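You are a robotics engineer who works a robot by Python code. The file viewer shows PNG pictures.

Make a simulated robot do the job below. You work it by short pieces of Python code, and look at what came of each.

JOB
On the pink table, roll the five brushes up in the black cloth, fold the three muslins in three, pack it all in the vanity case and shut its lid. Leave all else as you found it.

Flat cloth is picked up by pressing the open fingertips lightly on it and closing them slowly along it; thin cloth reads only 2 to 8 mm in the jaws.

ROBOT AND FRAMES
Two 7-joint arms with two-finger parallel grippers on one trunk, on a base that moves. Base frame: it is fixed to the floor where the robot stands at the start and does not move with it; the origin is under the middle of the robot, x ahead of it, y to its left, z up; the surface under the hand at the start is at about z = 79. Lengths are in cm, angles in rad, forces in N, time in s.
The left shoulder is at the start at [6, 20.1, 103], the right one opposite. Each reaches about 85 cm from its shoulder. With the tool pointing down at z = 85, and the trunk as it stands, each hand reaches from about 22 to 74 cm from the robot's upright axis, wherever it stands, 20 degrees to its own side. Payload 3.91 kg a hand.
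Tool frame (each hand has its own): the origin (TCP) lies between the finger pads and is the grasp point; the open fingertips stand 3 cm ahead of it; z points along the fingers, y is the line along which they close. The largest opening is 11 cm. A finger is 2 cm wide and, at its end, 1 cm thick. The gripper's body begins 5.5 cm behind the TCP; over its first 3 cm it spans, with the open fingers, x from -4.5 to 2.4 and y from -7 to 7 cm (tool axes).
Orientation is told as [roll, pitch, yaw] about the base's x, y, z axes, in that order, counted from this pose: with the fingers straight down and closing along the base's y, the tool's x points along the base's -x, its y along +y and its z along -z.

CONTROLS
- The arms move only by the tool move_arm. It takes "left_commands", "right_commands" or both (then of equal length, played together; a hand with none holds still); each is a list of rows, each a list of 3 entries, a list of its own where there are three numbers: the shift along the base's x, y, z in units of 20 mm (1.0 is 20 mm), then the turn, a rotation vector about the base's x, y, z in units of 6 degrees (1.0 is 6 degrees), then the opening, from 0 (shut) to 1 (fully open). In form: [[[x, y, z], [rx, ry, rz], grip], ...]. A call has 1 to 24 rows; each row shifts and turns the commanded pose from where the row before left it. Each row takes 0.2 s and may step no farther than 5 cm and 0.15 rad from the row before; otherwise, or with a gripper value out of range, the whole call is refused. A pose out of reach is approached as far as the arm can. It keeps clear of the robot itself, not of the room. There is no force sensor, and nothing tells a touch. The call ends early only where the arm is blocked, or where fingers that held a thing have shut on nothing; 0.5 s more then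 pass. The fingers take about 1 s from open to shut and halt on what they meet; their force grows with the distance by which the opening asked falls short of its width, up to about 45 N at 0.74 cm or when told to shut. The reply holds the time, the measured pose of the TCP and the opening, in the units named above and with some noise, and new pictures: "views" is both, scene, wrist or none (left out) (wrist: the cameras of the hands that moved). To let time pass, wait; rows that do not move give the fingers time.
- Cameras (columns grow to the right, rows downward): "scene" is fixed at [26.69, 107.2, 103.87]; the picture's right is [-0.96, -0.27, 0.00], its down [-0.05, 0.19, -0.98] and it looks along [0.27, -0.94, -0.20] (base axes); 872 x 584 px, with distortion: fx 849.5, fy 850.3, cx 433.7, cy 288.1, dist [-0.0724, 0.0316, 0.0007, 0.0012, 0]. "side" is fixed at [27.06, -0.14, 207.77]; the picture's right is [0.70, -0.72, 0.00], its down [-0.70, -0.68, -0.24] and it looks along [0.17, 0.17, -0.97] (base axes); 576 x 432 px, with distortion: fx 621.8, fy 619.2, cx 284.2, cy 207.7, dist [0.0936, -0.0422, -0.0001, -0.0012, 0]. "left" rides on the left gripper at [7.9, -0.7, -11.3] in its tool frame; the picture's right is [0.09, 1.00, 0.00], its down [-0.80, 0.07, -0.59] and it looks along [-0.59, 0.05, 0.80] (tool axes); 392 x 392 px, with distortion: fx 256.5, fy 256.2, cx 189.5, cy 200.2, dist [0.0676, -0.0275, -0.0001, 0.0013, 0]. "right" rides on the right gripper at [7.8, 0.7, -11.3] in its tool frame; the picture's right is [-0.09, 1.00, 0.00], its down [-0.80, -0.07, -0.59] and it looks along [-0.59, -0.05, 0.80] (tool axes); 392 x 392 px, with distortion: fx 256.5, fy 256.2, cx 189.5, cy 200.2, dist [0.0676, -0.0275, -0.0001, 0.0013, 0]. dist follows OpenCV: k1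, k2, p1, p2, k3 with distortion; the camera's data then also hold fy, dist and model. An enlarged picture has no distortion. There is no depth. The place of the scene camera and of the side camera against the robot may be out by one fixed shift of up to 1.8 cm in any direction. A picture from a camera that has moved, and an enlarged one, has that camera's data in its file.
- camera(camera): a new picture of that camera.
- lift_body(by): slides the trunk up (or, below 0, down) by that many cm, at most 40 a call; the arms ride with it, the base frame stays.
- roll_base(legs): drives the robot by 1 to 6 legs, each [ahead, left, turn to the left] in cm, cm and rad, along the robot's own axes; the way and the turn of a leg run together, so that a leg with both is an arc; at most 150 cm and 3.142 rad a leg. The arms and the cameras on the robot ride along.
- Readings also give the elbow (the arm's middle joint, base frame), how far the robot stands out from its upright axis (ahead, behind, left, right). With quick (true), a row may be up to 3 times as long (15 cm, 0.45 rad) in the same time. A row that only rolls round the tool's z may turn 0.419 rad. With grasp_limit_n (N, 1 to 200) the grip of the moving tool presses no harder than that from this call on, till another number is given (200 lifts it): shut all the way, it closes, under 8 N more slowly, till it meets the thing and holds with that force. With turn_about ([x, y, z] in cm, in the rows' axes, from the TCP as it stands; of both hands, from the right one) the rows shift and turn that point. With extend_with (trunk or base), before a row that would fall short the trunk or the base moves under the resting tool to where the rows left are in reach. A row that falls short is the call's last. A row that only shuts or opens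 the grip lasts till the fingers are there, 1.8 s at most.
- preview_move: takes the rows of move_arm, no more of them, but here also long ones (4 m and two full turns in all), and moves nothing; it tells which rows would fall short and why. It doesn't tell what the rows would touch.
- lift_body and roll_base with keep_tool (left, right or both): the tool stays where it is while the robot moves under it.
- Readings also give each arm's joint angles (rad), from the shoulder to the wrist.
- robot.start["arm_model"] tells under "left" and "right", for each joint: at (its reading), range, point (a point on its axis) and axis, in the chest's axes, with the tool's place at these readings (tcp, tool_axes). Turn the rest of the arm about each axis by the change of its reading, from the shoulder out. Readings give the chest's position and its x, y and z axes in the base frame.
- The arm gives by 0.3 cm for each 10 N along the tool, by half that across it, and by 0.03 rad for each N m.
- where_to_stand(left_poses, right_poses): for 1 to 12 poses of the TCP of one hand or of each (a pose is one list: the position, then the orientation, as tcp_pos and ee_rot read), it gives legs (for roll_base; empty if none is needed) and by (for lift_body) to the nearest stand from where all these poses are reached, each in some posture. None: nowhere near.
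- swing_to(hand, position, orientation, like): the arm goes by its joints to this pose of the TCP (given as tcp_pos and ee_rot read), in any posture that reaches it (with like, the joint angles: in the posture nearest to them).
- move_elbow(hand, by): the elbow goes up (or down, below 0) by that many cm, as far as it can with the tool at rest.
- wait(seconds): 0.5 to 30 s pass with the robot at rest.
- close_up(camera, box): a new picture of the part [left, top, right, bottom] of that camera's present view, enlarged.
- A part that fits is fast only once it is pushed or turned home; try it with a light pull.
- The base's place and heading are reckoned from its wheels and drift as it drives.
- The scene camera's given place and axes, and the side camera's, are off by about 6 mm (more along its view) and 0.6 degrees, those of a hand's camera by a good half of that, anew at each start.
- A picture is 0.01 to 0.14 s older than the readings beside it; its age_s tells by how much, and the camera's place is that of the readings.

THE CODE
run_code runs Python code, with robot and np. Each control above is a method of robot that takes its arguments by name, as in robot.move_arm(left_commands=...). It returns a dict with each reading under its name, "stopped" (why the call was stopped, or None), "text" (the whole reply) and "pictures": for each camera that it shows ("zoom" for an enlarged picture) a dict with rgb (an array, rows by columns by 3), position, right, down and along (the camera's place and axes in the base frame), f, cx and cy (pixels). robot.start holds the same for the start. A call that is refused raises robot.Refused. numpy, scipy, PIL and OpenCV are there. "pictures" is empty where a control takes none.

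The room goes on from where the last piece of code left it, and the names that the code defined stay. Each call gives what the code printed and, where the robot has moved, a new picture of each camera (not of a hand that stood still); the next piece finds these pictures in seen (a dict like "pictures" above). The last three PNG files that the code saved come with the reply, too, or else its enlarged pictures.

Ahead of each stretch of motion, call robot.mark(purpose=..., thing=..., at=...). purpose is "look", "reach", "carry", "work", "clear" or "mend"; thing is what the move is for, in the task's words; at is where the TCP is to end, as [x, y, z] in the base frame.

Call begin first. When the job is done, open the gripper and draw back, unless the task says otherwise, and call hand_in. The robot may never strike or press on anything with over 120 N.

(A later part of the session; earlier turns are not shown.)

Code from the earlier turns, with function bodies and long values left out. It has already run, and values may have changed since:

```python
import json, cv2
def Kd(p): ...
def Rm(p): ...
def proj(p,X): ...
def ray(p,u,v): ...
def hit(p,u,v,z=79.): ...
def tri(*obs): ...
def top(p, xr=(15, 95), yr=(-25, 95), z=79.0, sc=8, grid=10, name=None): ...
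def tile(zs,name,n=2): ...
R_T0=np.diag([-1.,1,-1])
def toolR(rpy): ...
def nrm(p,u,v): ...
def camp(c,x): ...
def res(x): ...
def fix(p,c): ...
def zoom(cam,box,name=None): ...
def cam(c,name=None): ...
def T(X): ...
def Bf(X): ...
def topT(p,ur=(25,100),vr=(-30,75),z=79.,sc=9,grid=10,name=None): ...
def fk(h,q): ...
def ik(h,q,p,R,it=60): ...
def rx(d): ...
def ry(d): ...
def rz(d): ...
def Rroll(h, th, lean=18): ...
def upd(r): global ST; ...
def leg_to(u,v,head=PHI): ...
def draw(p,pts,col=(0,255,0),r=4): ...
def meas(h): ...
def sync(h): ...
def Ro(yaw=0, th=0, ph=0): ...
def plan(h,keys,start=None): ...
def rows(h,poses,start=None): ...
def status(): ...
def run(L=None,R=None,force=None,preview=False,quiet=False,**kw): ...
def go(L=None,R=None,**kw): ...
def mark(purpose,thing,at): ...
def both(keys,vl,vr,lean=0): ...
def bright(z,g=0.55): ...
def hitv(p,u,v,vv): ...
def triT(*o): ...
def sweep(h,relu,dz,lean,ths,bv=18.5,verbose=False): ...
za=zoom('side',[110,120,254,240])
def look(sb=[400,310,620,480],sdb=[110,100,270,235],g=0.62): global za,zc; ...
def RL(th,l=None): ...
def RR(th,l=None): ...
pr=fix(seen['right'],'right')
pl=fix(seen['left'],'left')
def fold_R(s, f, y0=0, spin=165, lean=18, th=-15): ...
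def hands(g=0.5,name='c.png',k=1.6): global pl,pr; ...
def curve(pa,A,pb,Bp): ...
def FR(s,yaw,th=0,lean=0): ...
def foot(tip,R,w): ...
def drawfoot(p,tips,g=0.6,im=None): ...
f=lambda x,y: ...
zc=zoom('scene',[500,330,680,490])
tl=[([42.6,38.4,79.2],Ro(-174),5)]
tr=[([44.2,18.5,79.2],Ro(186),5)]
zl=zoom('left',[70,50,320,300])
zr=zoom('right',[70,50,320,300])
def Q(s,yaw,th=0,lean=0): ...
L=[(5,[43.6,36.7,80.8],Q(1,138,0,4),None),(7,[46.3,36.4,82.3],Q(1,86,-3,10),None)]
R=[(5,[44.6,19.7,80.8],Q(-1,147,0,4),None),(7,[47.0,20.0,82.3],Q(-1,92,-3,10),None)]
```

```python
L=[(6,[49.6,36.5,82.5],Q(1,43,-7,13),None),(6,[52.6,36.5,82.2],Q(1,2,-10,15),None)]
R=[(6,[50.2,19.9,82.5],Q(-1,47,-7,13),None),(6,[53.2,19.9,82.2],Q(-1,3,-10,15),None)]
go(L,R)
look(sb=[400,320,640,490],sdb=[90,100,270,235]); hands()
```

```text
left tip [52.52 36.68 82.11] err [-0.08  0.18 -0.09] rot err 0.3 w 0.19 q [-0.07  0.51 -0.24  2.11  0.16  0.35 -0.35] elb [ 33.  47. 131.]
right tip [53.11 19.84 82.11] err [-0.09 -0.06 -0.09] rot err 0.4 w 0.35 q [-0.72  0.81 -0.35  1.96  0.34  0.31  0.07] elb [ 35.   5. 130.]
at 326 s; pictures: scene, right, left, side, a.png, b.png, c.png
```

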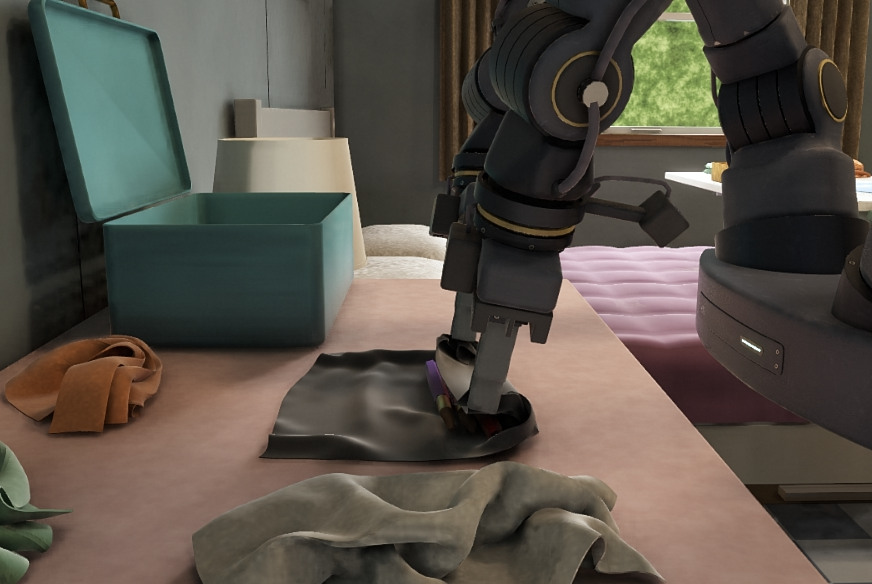

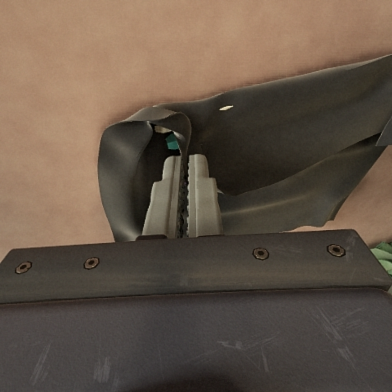

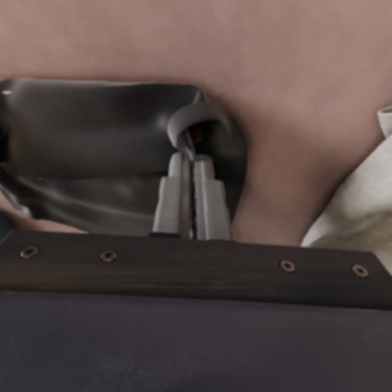

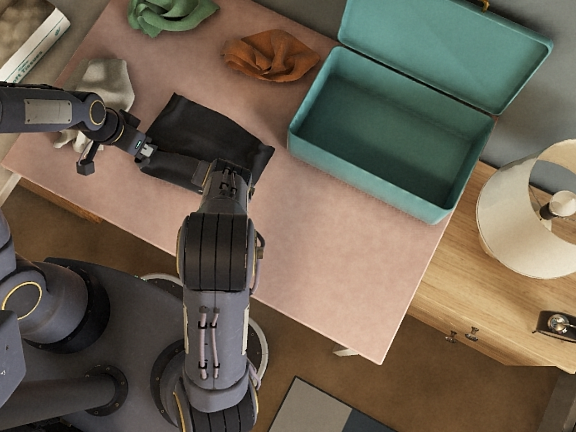

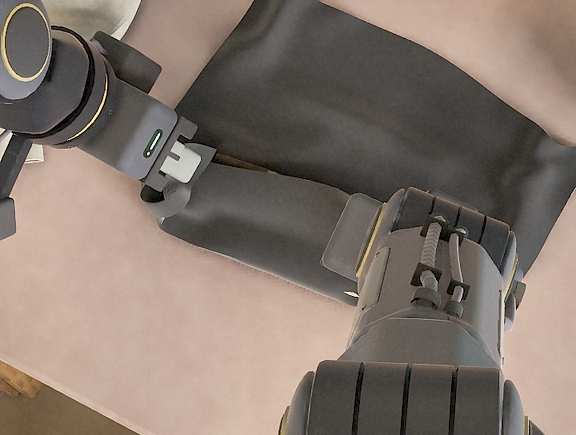

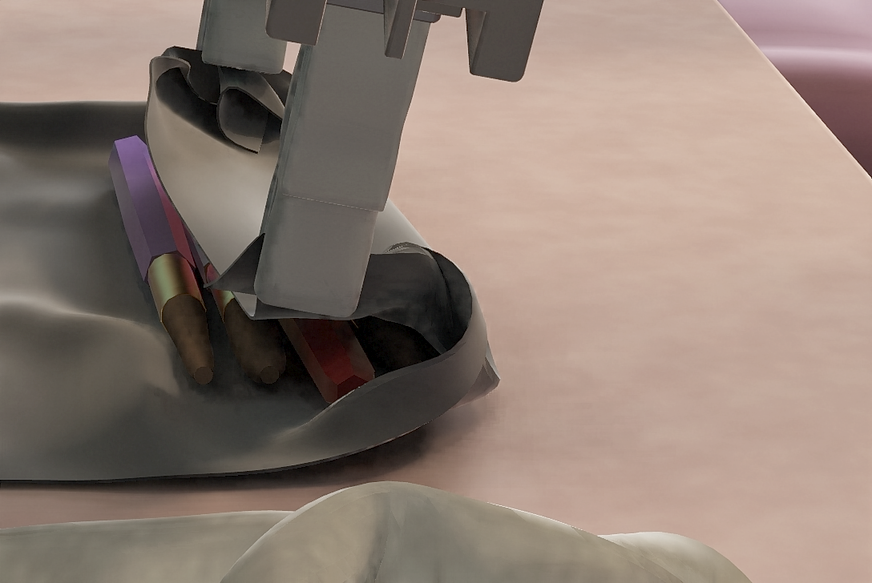

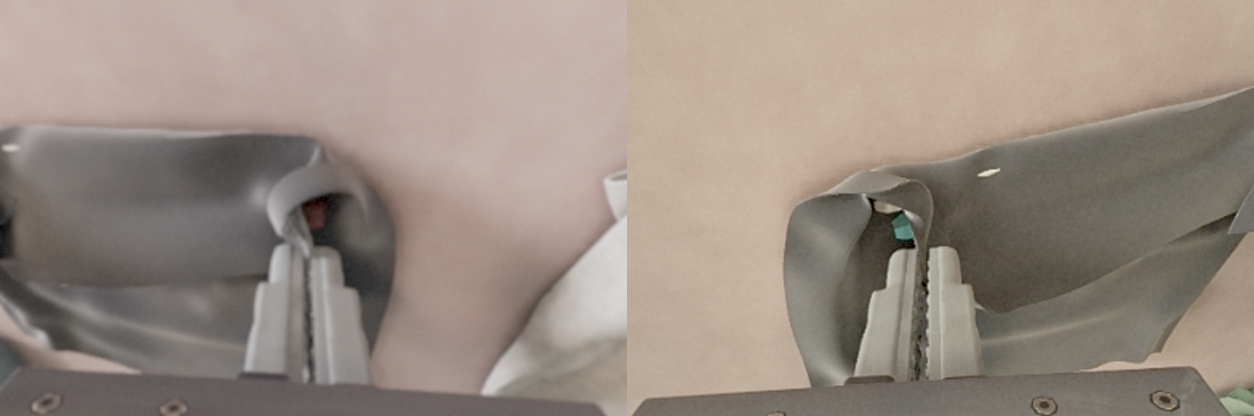

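```python
for p in[(213,163),(250,171),(290,177),(325,184),(350,193)]: print('edge',T(hit(za,*p,81.0)))
for p in[(218,156),(245,163)]: print('purple',T(hit(za,*p,80.0)))
for p in[(162,228),(200,246),(250,268),(300,288),(352,305)]: print('fold',T(hit(za,*p,79.9)))
print('purple tip',T(hit(zc,203,375,79.85)),'end',T(hit(zc,127,152,79.9)),'pink tip',T(hit(zc,268,374,79.85)),'red',T(hit(zc,350,388,79.9)))
for p in[(148,130),(165,195),(200,255),(215,283)]:
    print([hitv(zc,*p,v).round(1) for v in (22,25,28,31,34)])
```

```text
edge [53.81 35.55 81.  ]
edge [54.46 33.09 81.  ]
edge [55.33 30.54 81.  ]
edge [55.98 28.25 81.  ]
edge [56.2  26.48 81.  ]
purple [54.61 35.86 80.  ]
purple [55.02 34.01 80.  ]
fold [48.55 36.61 79.9 ]
fold [48.64 33.75 79.9 ]
fold [48.87 30.05 79.9 ]
fold [49.21 26.45 79.9 ]
fold [49.79 22.85 79.9 ]
purple tip [54.65 36.38 79.85] end [56.13 20.3  79.9 ] pink tip [53.29 36.34 79.85] red [51.65 37.28 79.9 ]
[array([55.6, 22. , 81. ]), array([55.6, 25. , 81.9]), array([55.7, 28. , 82.7]), array([55.7, 31. , 83.6]), array([55.8, 34. , 84.5])]
[array([55.2, 22. , 79.3]), array([55.2, 25. , 80.2]), array([55.3, 28. , 81.1]), array([55.3, 31. , 82.1]), array([55.4, 34. , 83. ])]
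[array([54.3, 22. , 77.6]), array([54.3, 25. , 78.6]), array([54.4, 28. , 79.7]), array([54.5, 31. , 80.7]), array([54.6, 34. , 81.7])]
[array([53.9, 22. , 76.9]), array([54. , 25. , 77.9]), array([54.1, 28. , 79. ]), array([54.2, 31. , 80. ]), array([54.3, 34. , 81. ])]
at 326 s; pictures: none, as the robot has not moved
```

```python
L=[(4,[53.5,36.6,81.15],Q(1,0,-10,15),None),(2,None,None,3.2)]
R=[(4,[54.1,19.8,81.3],Q(-1,0,-10,15),None),(2,None,None,3.2)]
go(L,R,force=200,quiet=True)
mark('reach','far corners of the black cloth',[66.5,36.5,79.0])
L=[(3,[54.0,37.3,84.2],Q(1,0,-8,12),3.8),(6,[64.5,36.8,84.5],Q(1,0,0,0),4.6)]
R=[(3,[54.6,19.1,84.3],Q(-1,0,-8,12),3.8),(6,[64.5,18.5,84.5],Q(-1,0,0,0),4.6)]
go(L,R,force=200)
look(sb=[240,320,560,490],sdb=[90,100,270,235]); hands()
```

```text
left tip [64.39 36.96 84.43] err [-0.11  0.16 -0.07] rot err 0.4 w 4.59 q [-0.37  0.83 -0.49  1.5   0.01  0.88  0.02] elb [ 40.  37. 128.]
right tip [64.36 18.4  84.4 ] err [-0.14 -0.1  -0.1 ] rot err 0.2 w 4.66 q [-0.74  1.1  -0.59  1.28  0.23  1.    0.26] elb [ 39.  12. 124.]
at 331 s; pictures: scene, right, left, side, a.png, b.png, c.png
```

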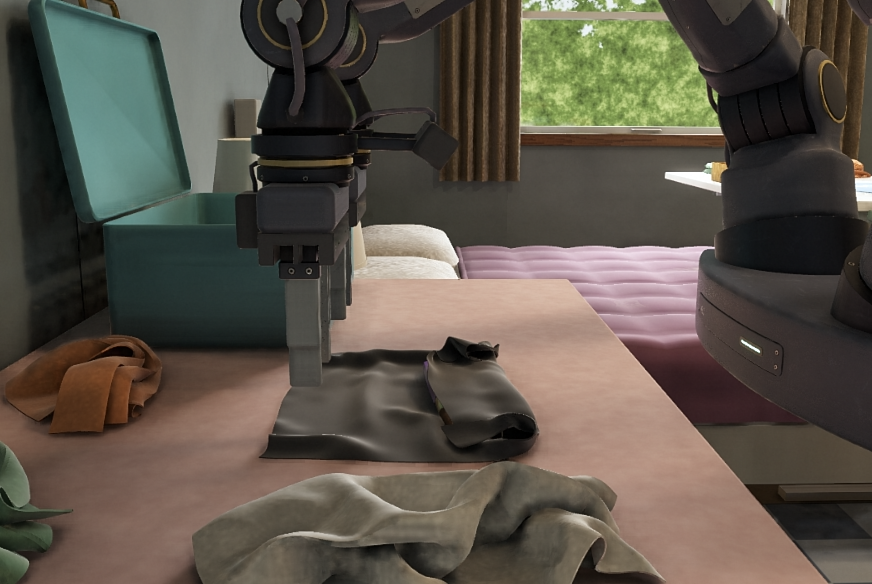

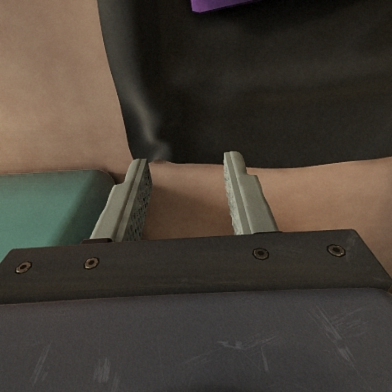

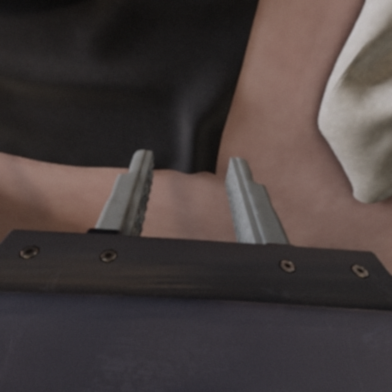

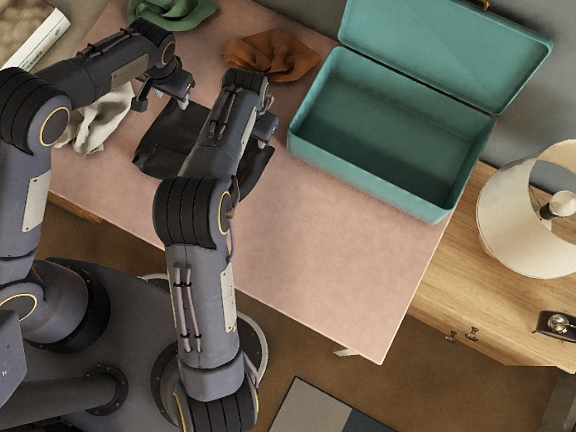

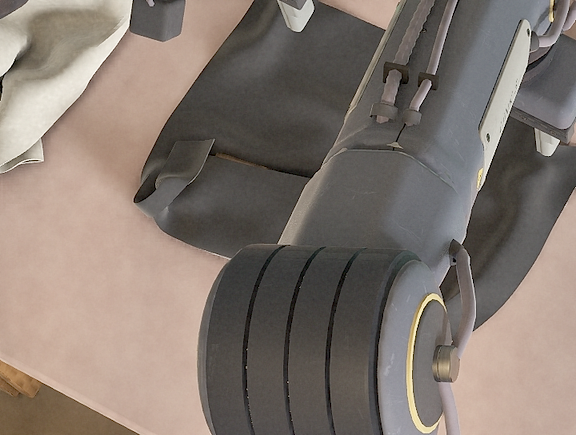

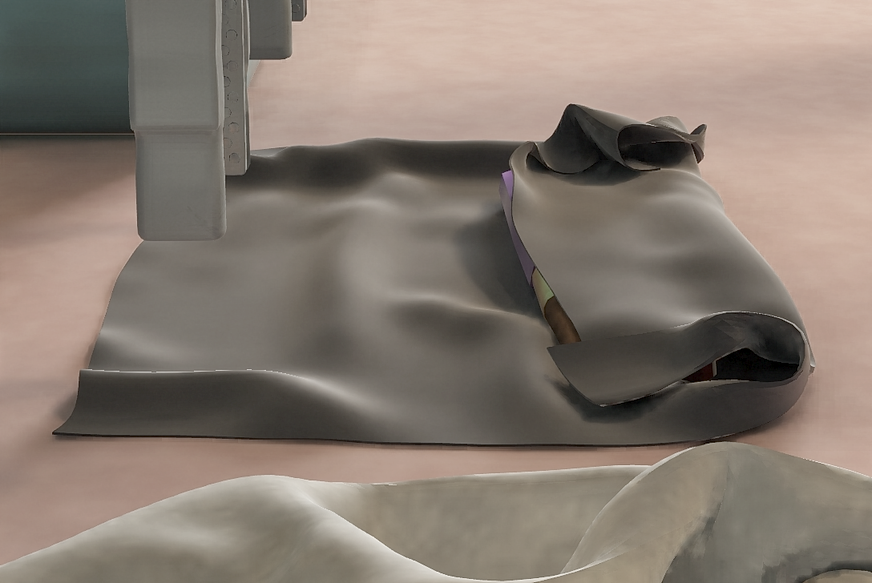

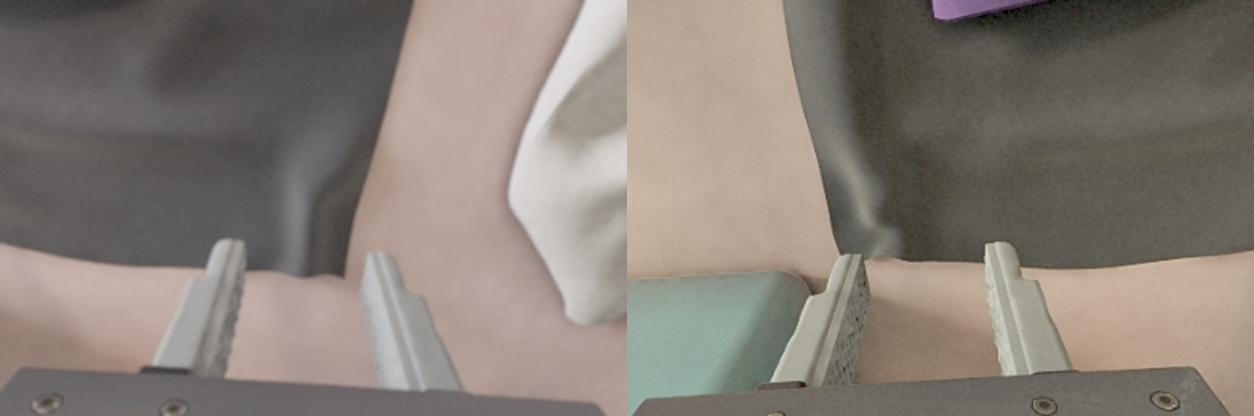

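```python
zl=zoom('left',[70,0,320,250]); zr=zoom('right',[70,0,320,250])
il=topT(pl,(54,72),(30,44),79.3,36,2); ir=topT(pr,(54,72),(10,24),79.3,36,2)
tile([bright({'rgb':il},0.5),bright({'rgb':ir},0.5)],'a.png')
tl=[([66.7,36.4,79.2],Ro(0),4)]; tr=[([66.2,17.6,79.2],Ro(0),4.6)]
tile([cv2.resize(drawfoot(zl,tl,0.5),None,fx=1.7,fy=1.7),cv2.resize(drawfoot(zr,tr,0.5),None,fx=1.7,fy=1.7)],'c.png')
print(T(hit(zc,53,434,79.15)),hitv(zc,80,370,37),T(hit(zc,135,245,79.2)))
print(T(hit(pr,*f(935,10),80)))
```

```text
[67.87 39.68 79.15] [67.65 37.   79.79] [68.15 24.85 79.2 ]
[56.39 19.39 80.  ]
at 331 s; pictures: a.png, c.png
```

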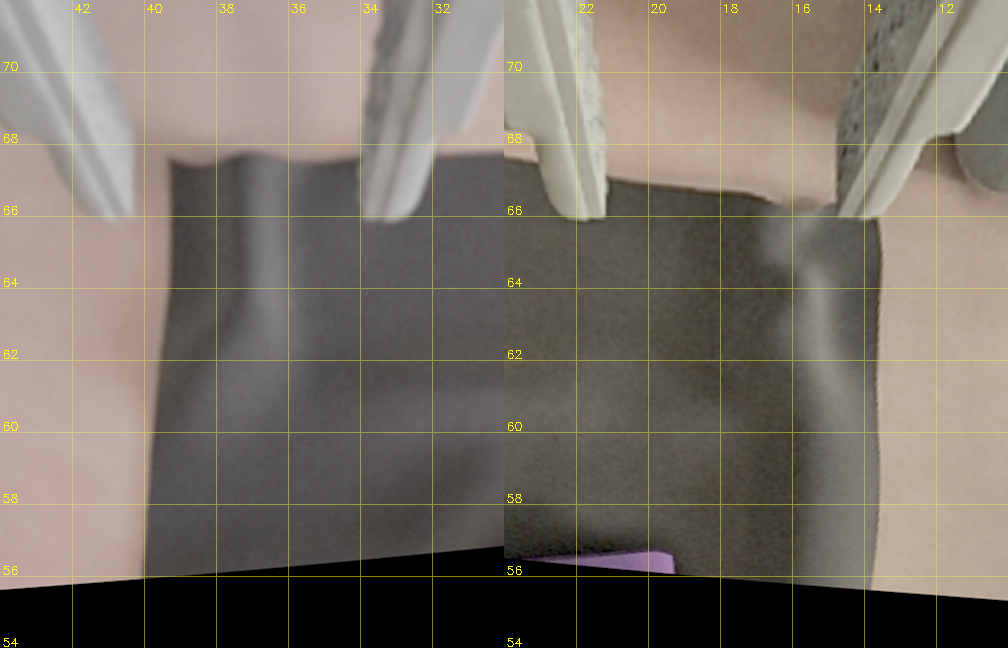

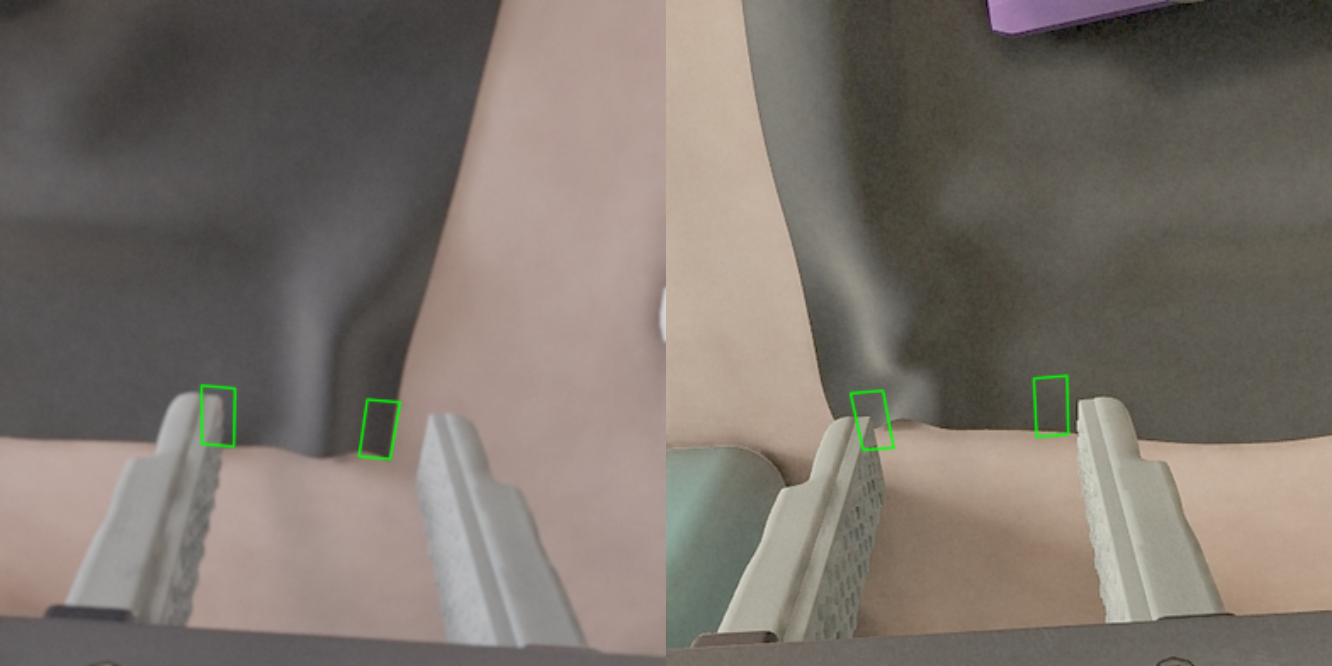

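```python
go([(3,[66.3,36.4,81.3],Ro(0),3.8),(3,[66.5,36.3,79.0],None,3.8)],[(3,[65.2,17.0,81.3],Ro(-7),4.1),(3,[65.35,16.8,79.0],None,4.1)],force=200)
go([(8,[66.5,35.6,79.0],None,0.5),(1,None,None,0)],[(8,[65.45,17.6,79.0],None,0.5),(1,None,None,0)],force=200)
look(sb=[240,320,560,490],sdb=[90,100,270,235]); hands()
```

```text
left tip [66.42 36.51 79.2 ] err [-0.08  0.21  0.2 ] rot err 0.3 w 3.79 q [-0.3   0.97 -0.46  1.41  0.04  0.82  0.02] elb [ 43.  37. 124.]
right tip [65.21 16.77 79.13] err [-0.14 -0.03  0.13] rot err 0.6 w 4.06 q [-0.68  1.19 -0.59  1.28  0.27  0.91  0.33] elb [ 41.  12. 122.]
left tip [66.49 35.75 79.19] err [-0.01  0.15  0.19] rot err 0.1 w 0.18 q [-0.31  0.98 -0.46  1.41  0.04  0.82  0.03] elb [ 43.  36. 124.]
right tip [65.37 17.55 79.13] err [-0.08 -0.05  0.13] rot err 0.2 w 0.19 q [-0.68  1.2  -0.58  1.26  0.27  0.92  0.34] elb [ 41.  12. 121.]
at 337 s; pictures: scene, right, left, side, a.png, b.png, c.png
```

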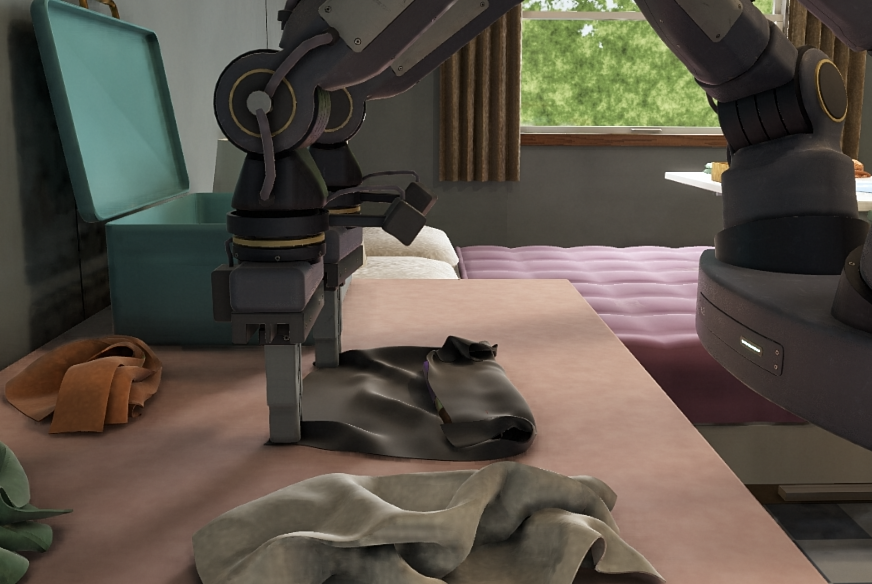

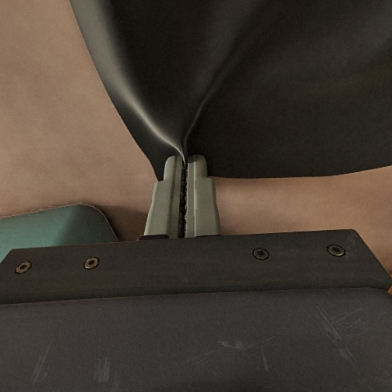

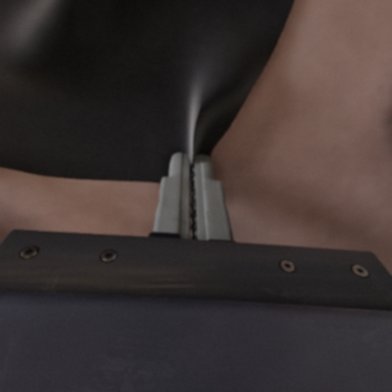

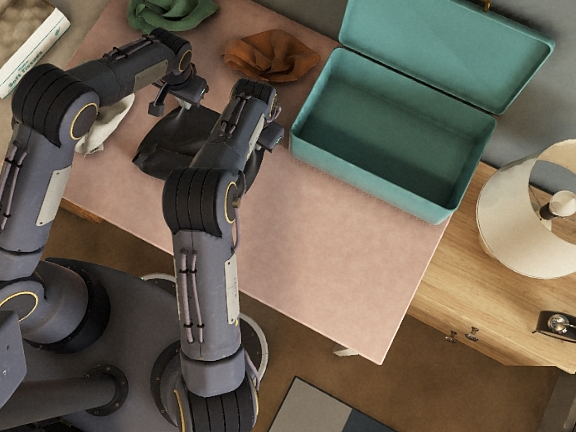

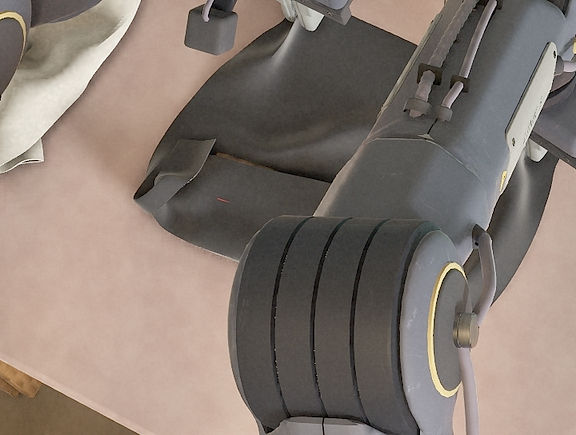

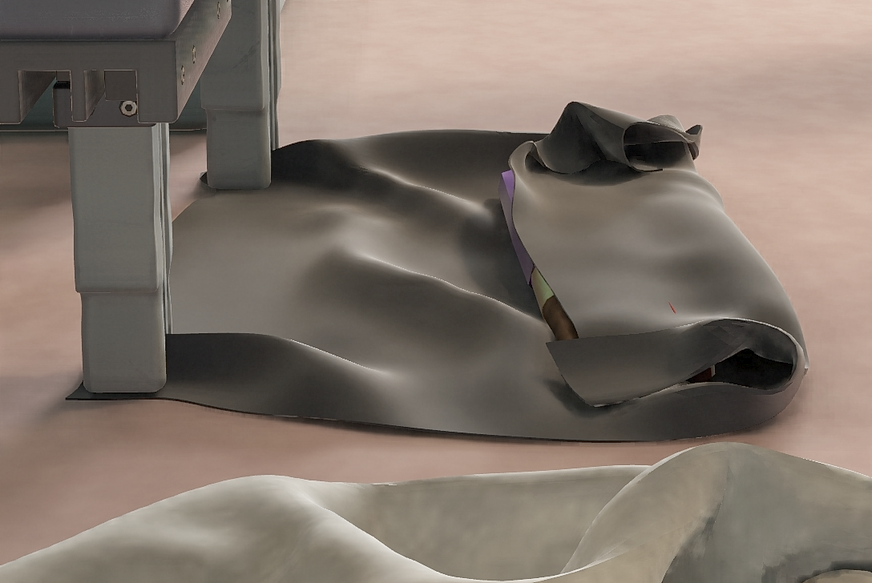

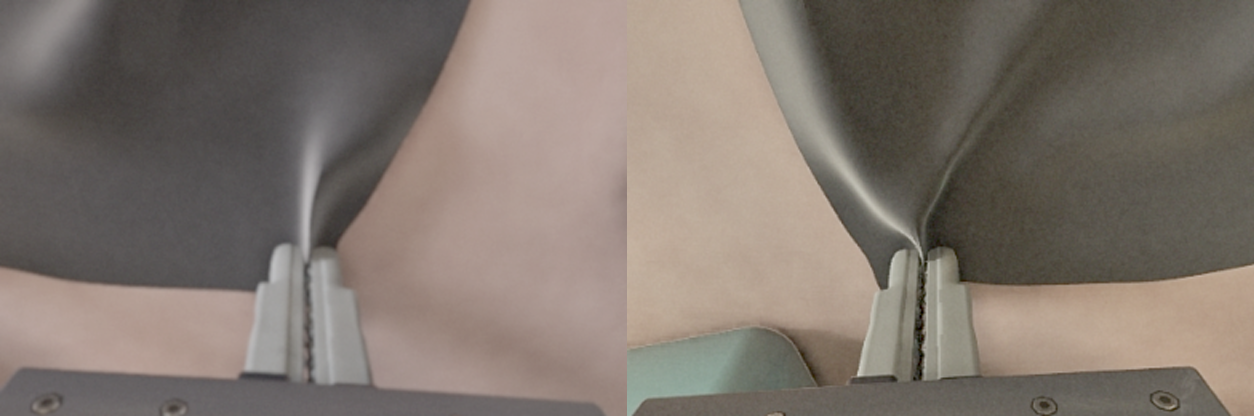

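```python
mark('work','black cloth: wrap the far end round the brushes',[47,36,81.5])
def inv(f,l,al,m,r=1.0):
    a=np.radians(al); s=l-m-r*a
    return [f+r*np.sin(a)+s*np.cos(a),79.9-r*np.cos(a)+s*np.sin(a)]
L=[];R=[]
for n,al,m,yw,ln,vl,vr in[(4,25,1.0,22,2,35.6,17.9),(4,55,1.6,52,6,35.7,18.4),(5,95,1.9,90,10,35.9,18.8),(5,135,1.6,128,12,36.0,18.9)]:
    a=inv(54.9,11.6,al,m); b=inv(56.3,10.0,al,m)
    L.append((n,[a[0],vl,a[1]],Q(1,yw,0,ln),None)); R.append((n,[b[0],vr,b[1]],Q(-1,yw-5,0,ln),None))
print([k[1] for k in L],[k[1] for k in R])
go(L,R)
look(sb=[360,270,620,490],sdb=[90,100,270,235]); hands()
```

```text
[[np.float64(64.53402943132286), 35.6, np.float64(83.28904378375401)], [np.float64(60.90432255485947), 35.7, np.float64(86.73161449293818)], [np.float64(55.195293687371404), 35.9, np.float64(87.99849095433947)], [np.float64(50.20212007113046), 36.0, np.float64(86.01209349124265)]] [[np.float64(64.48393697206421), 17.9, np.float64(82.61285456496888)], [np.float64(61.3866002566978), 18.4, np.float64(85.42097122207579)], [np.float64(56.73474287576766), 18.8, np.float64(86.40457943739267)], [np.float64(52.73349092102893), 18.9, np.float64(84.88072264134416)]]
left tip [50.16 35.92 86.01] err [-0.04 -0.08 -0.  ] rot err 0.3 w 0.18 q [ 0.14  0.42  0.15  2.05 -0.32  0.68 -1.99] elb [ 31.  51. 131.]
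right tip [52.55 19.11 84.97] err [-0.19  0.21  0.09] rot err 0.7 w 0.2 q [-0.42  0.74  0.03  1.83 -0.23  0.64 -1.53] elb [ 37.  -2. 130.]
at 341 s; pictures: scene, right, left, side, a.png, b.png, c.png
```

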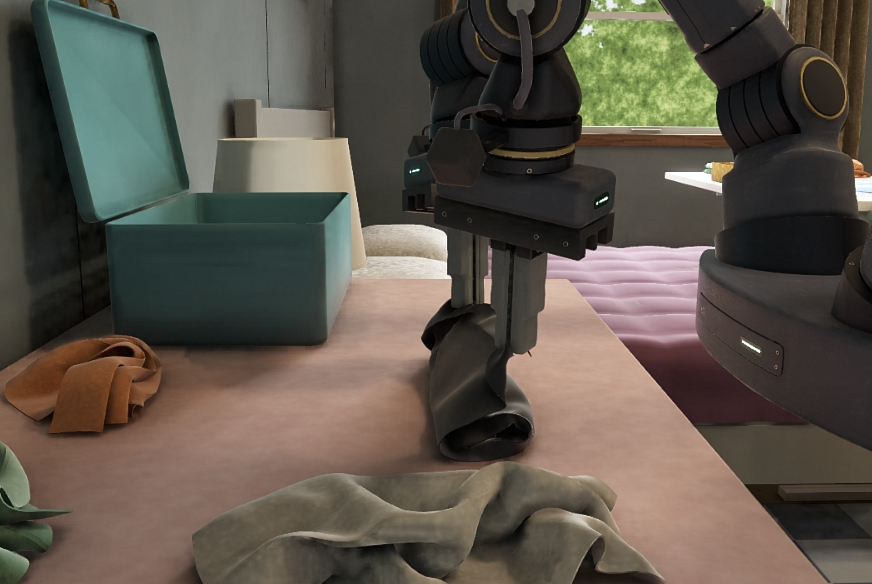

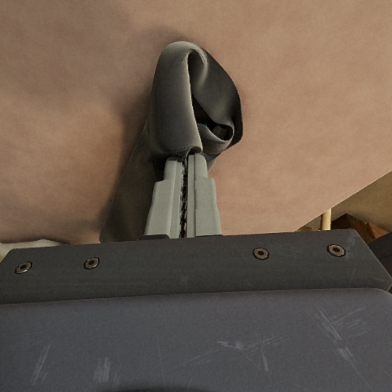

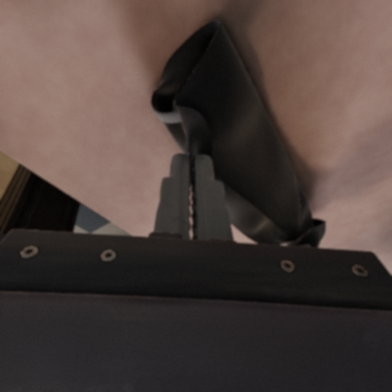

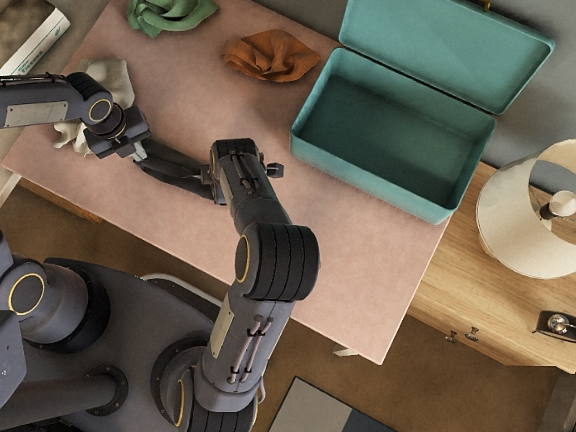

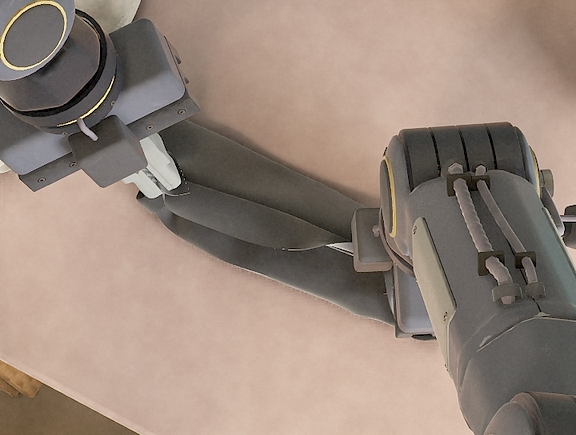

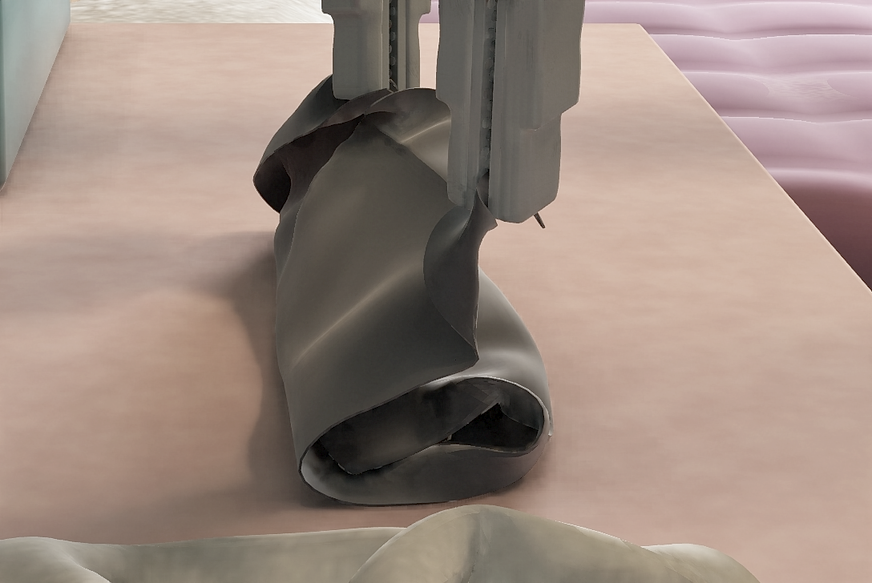

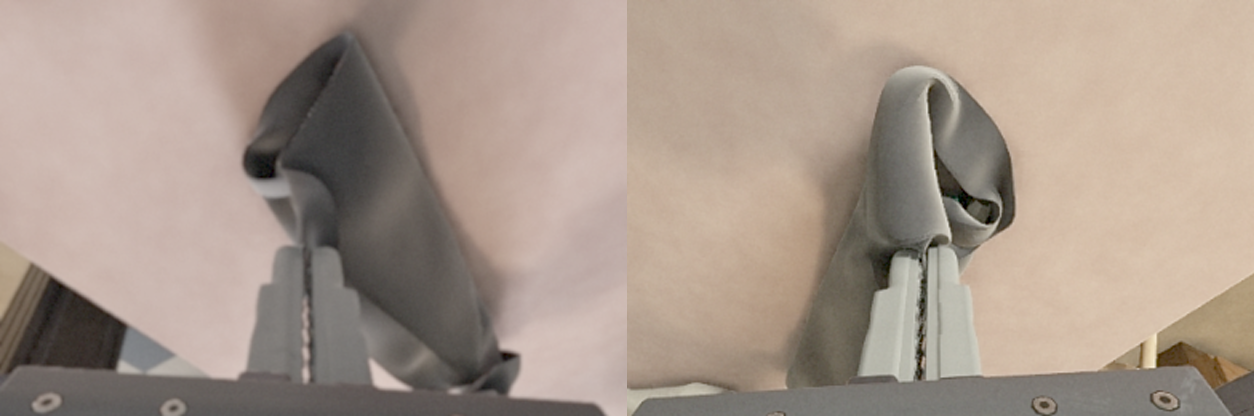

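```python
for p in[(190,120),(250,150),(300,175),(350,198)]: print('front',T(hit(za,*p,80.2)))
for p in[(162,228),(200,246),(250,272),(300,290),(380,320)]: print('rear',T(hit(za,*p,79.9)))
for p in[(165,212),(215,232),(280,250),(330,244)]: print('edge',T(hit(za,*p,84.5)))
sd2=cam('side')
a=topT(sd2,(60,95),(-28,16),91.5,14,2); 
s0=fix(robot.start['pictures']['side'],'side')
b=topT(s0,(60,95),(-28,16),91.5,14,2)
tile([a,b],'a.png')
```

```text
front [55.89 38.74 80.2 ]
front [55.92 34.11 80.2 ]
front [55.94 30.27 80.2 ]
front [56.09 26.53 80.2 ]
rear [48.55 36.61 79.9 ]
rear [48.64 33.75 79.9 ]
rear [48.63 29.92 79.9 ]
rear [49.09 26.38 79.9 ]
rear [49.75 20.72 79.9 ]
edge [48.76 35.35 84.5 ]
edge [49.09 31.83 84.5 ]
edge [49.98 27.56 84.5 ]
edge [51.81 24.94 84.5 ]
at 341 s; pictures: a.png
```

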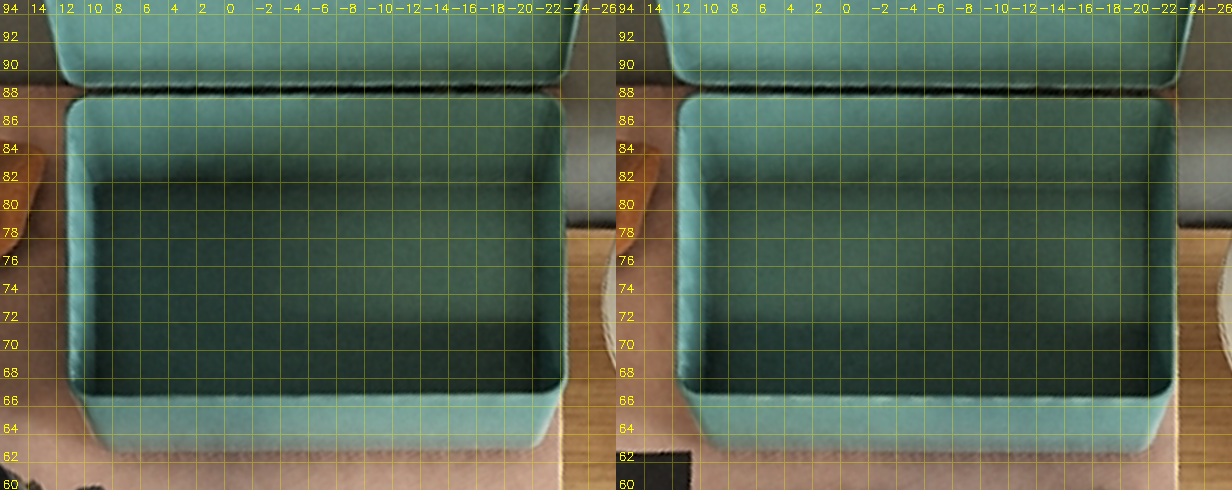

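```python
L=[(6,[47.4,35.4,82.6],Q(1,165,8,12),None)]
R=[(6,[50.2,19.5,82.9],Q(-1,162,8,12),None)]
go(L,R)
look(sb=[380,290,640,490],sdb=[90,100,270,235]); hands()
```

```text
left tip [47.3  35.6  82.52] err [-0.1   0.2  -0.08] rot err 0.3 w 0.19 q [ 0.25  0.54  0.25  2.06 -0.41  0.73 -2.53] elb [ 34.  52. 129.]
right tip [50.02 19.47 82.88] err [-0.18 -0.03 -0.02] rot err 0.3 w 0.19 q [-0.26  0.82  0.22  1.81 -0.34  0.74 -2.09] elb [ 40.  -4. 127.]
at 343 s; pictures: scene, right, left, side, a.png, b.png, c.png
```

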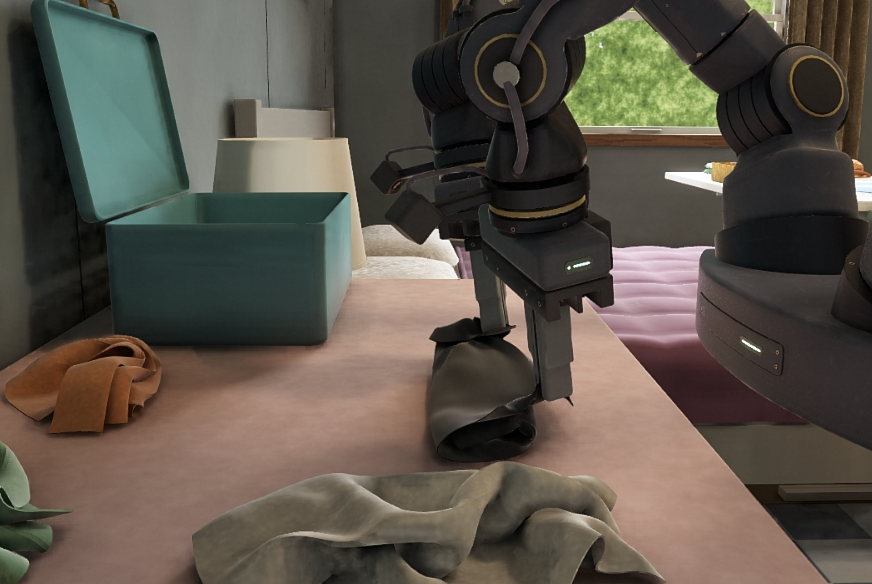

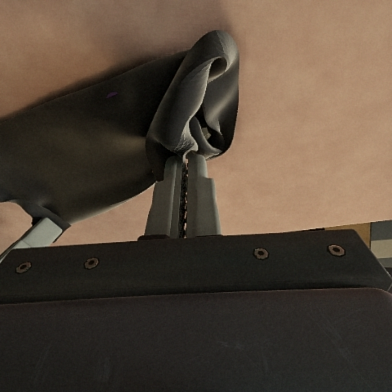

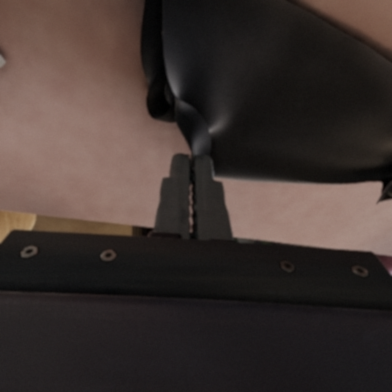

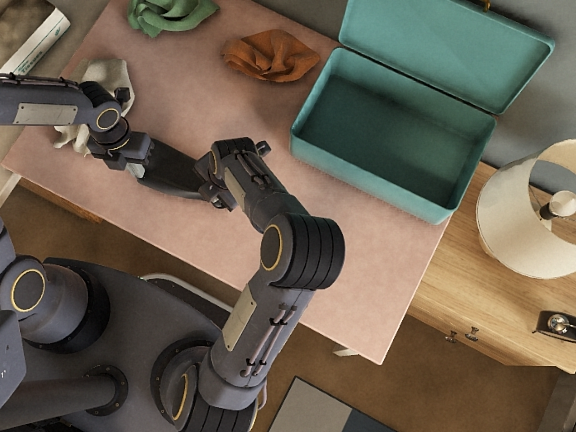

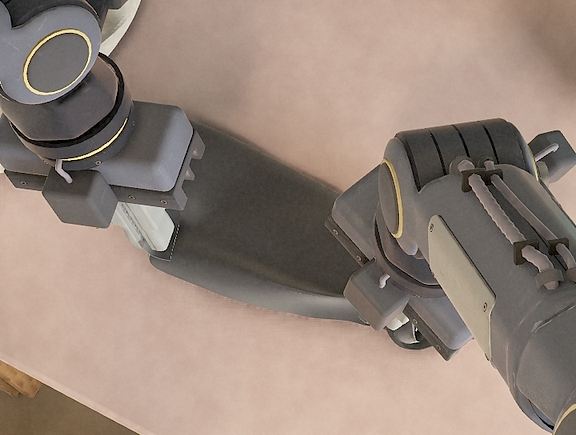

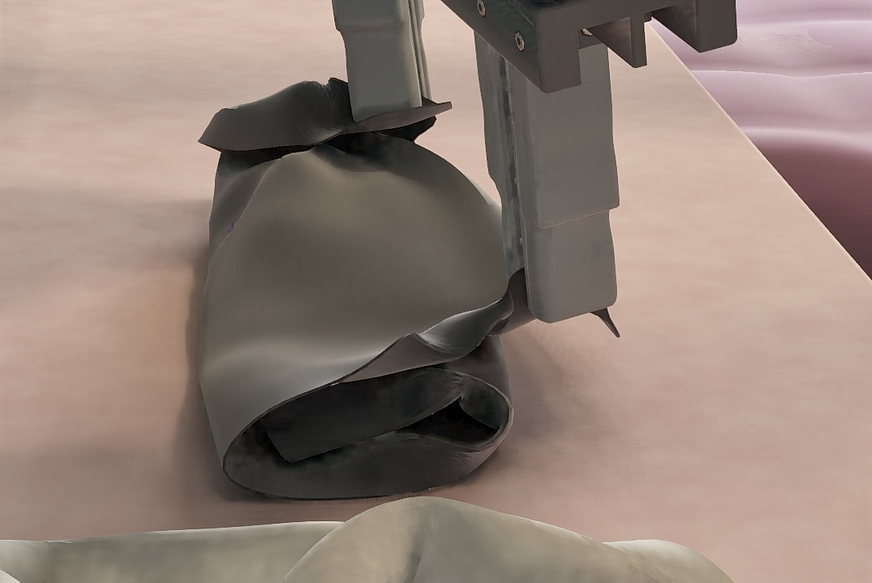

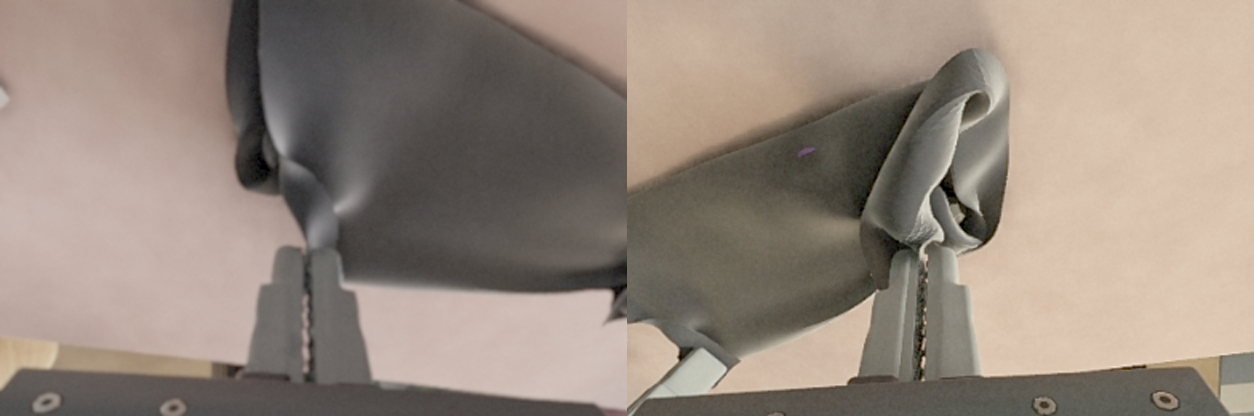

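```python
L=[(4,[46.7,35.5,80.4],Q(1,170,8,12),None),(2,None,None,3.0)]
R=[(4,[49.4,19.4,81.8],Q(-1,168,8,12),None),(2,None,None,3.0)]
go(L,R,force=200,quiet=True)
mark('reach','roll of brushes',[52.3,33.5,80])
L=[(3,[46.8,36.3,84.0],Q(1,160,6,10),3.6),(10,[52.0,34.0,85],Q(1,88,0,0),9)]
R=[(3,[49.3,18.7,85.2],Q(-1,158,6,10),3.6),(10,[52.8,21.6,85.5],Q(-1,92,0,0),9)]
go(L,R,force=200)
look(sb=[380,290,640,490],sdb=[90,100,270,235]); hands()
```

```text
left tip [51.96 34.21 84.99] err [-0.04  0.21 -0.01] rot err 0.3 w 8.99 q [-0.29  0.55 -0.17  1.98 -0.4   0.72 -1.07] elb [ 34.  43. 132.]
right tip [52.62 21.54 85.4 ] err [-0.18 -0.06 -0.1 ] rot err 0.4 w 8.99 q [-0.74  0.85 -0.2   1.68 -0.18  0.82 -0.88] elb [ 35.   6. 130.]
at 348 s; pictures: scene, right, left, side, a.png, b.png, c.png
```

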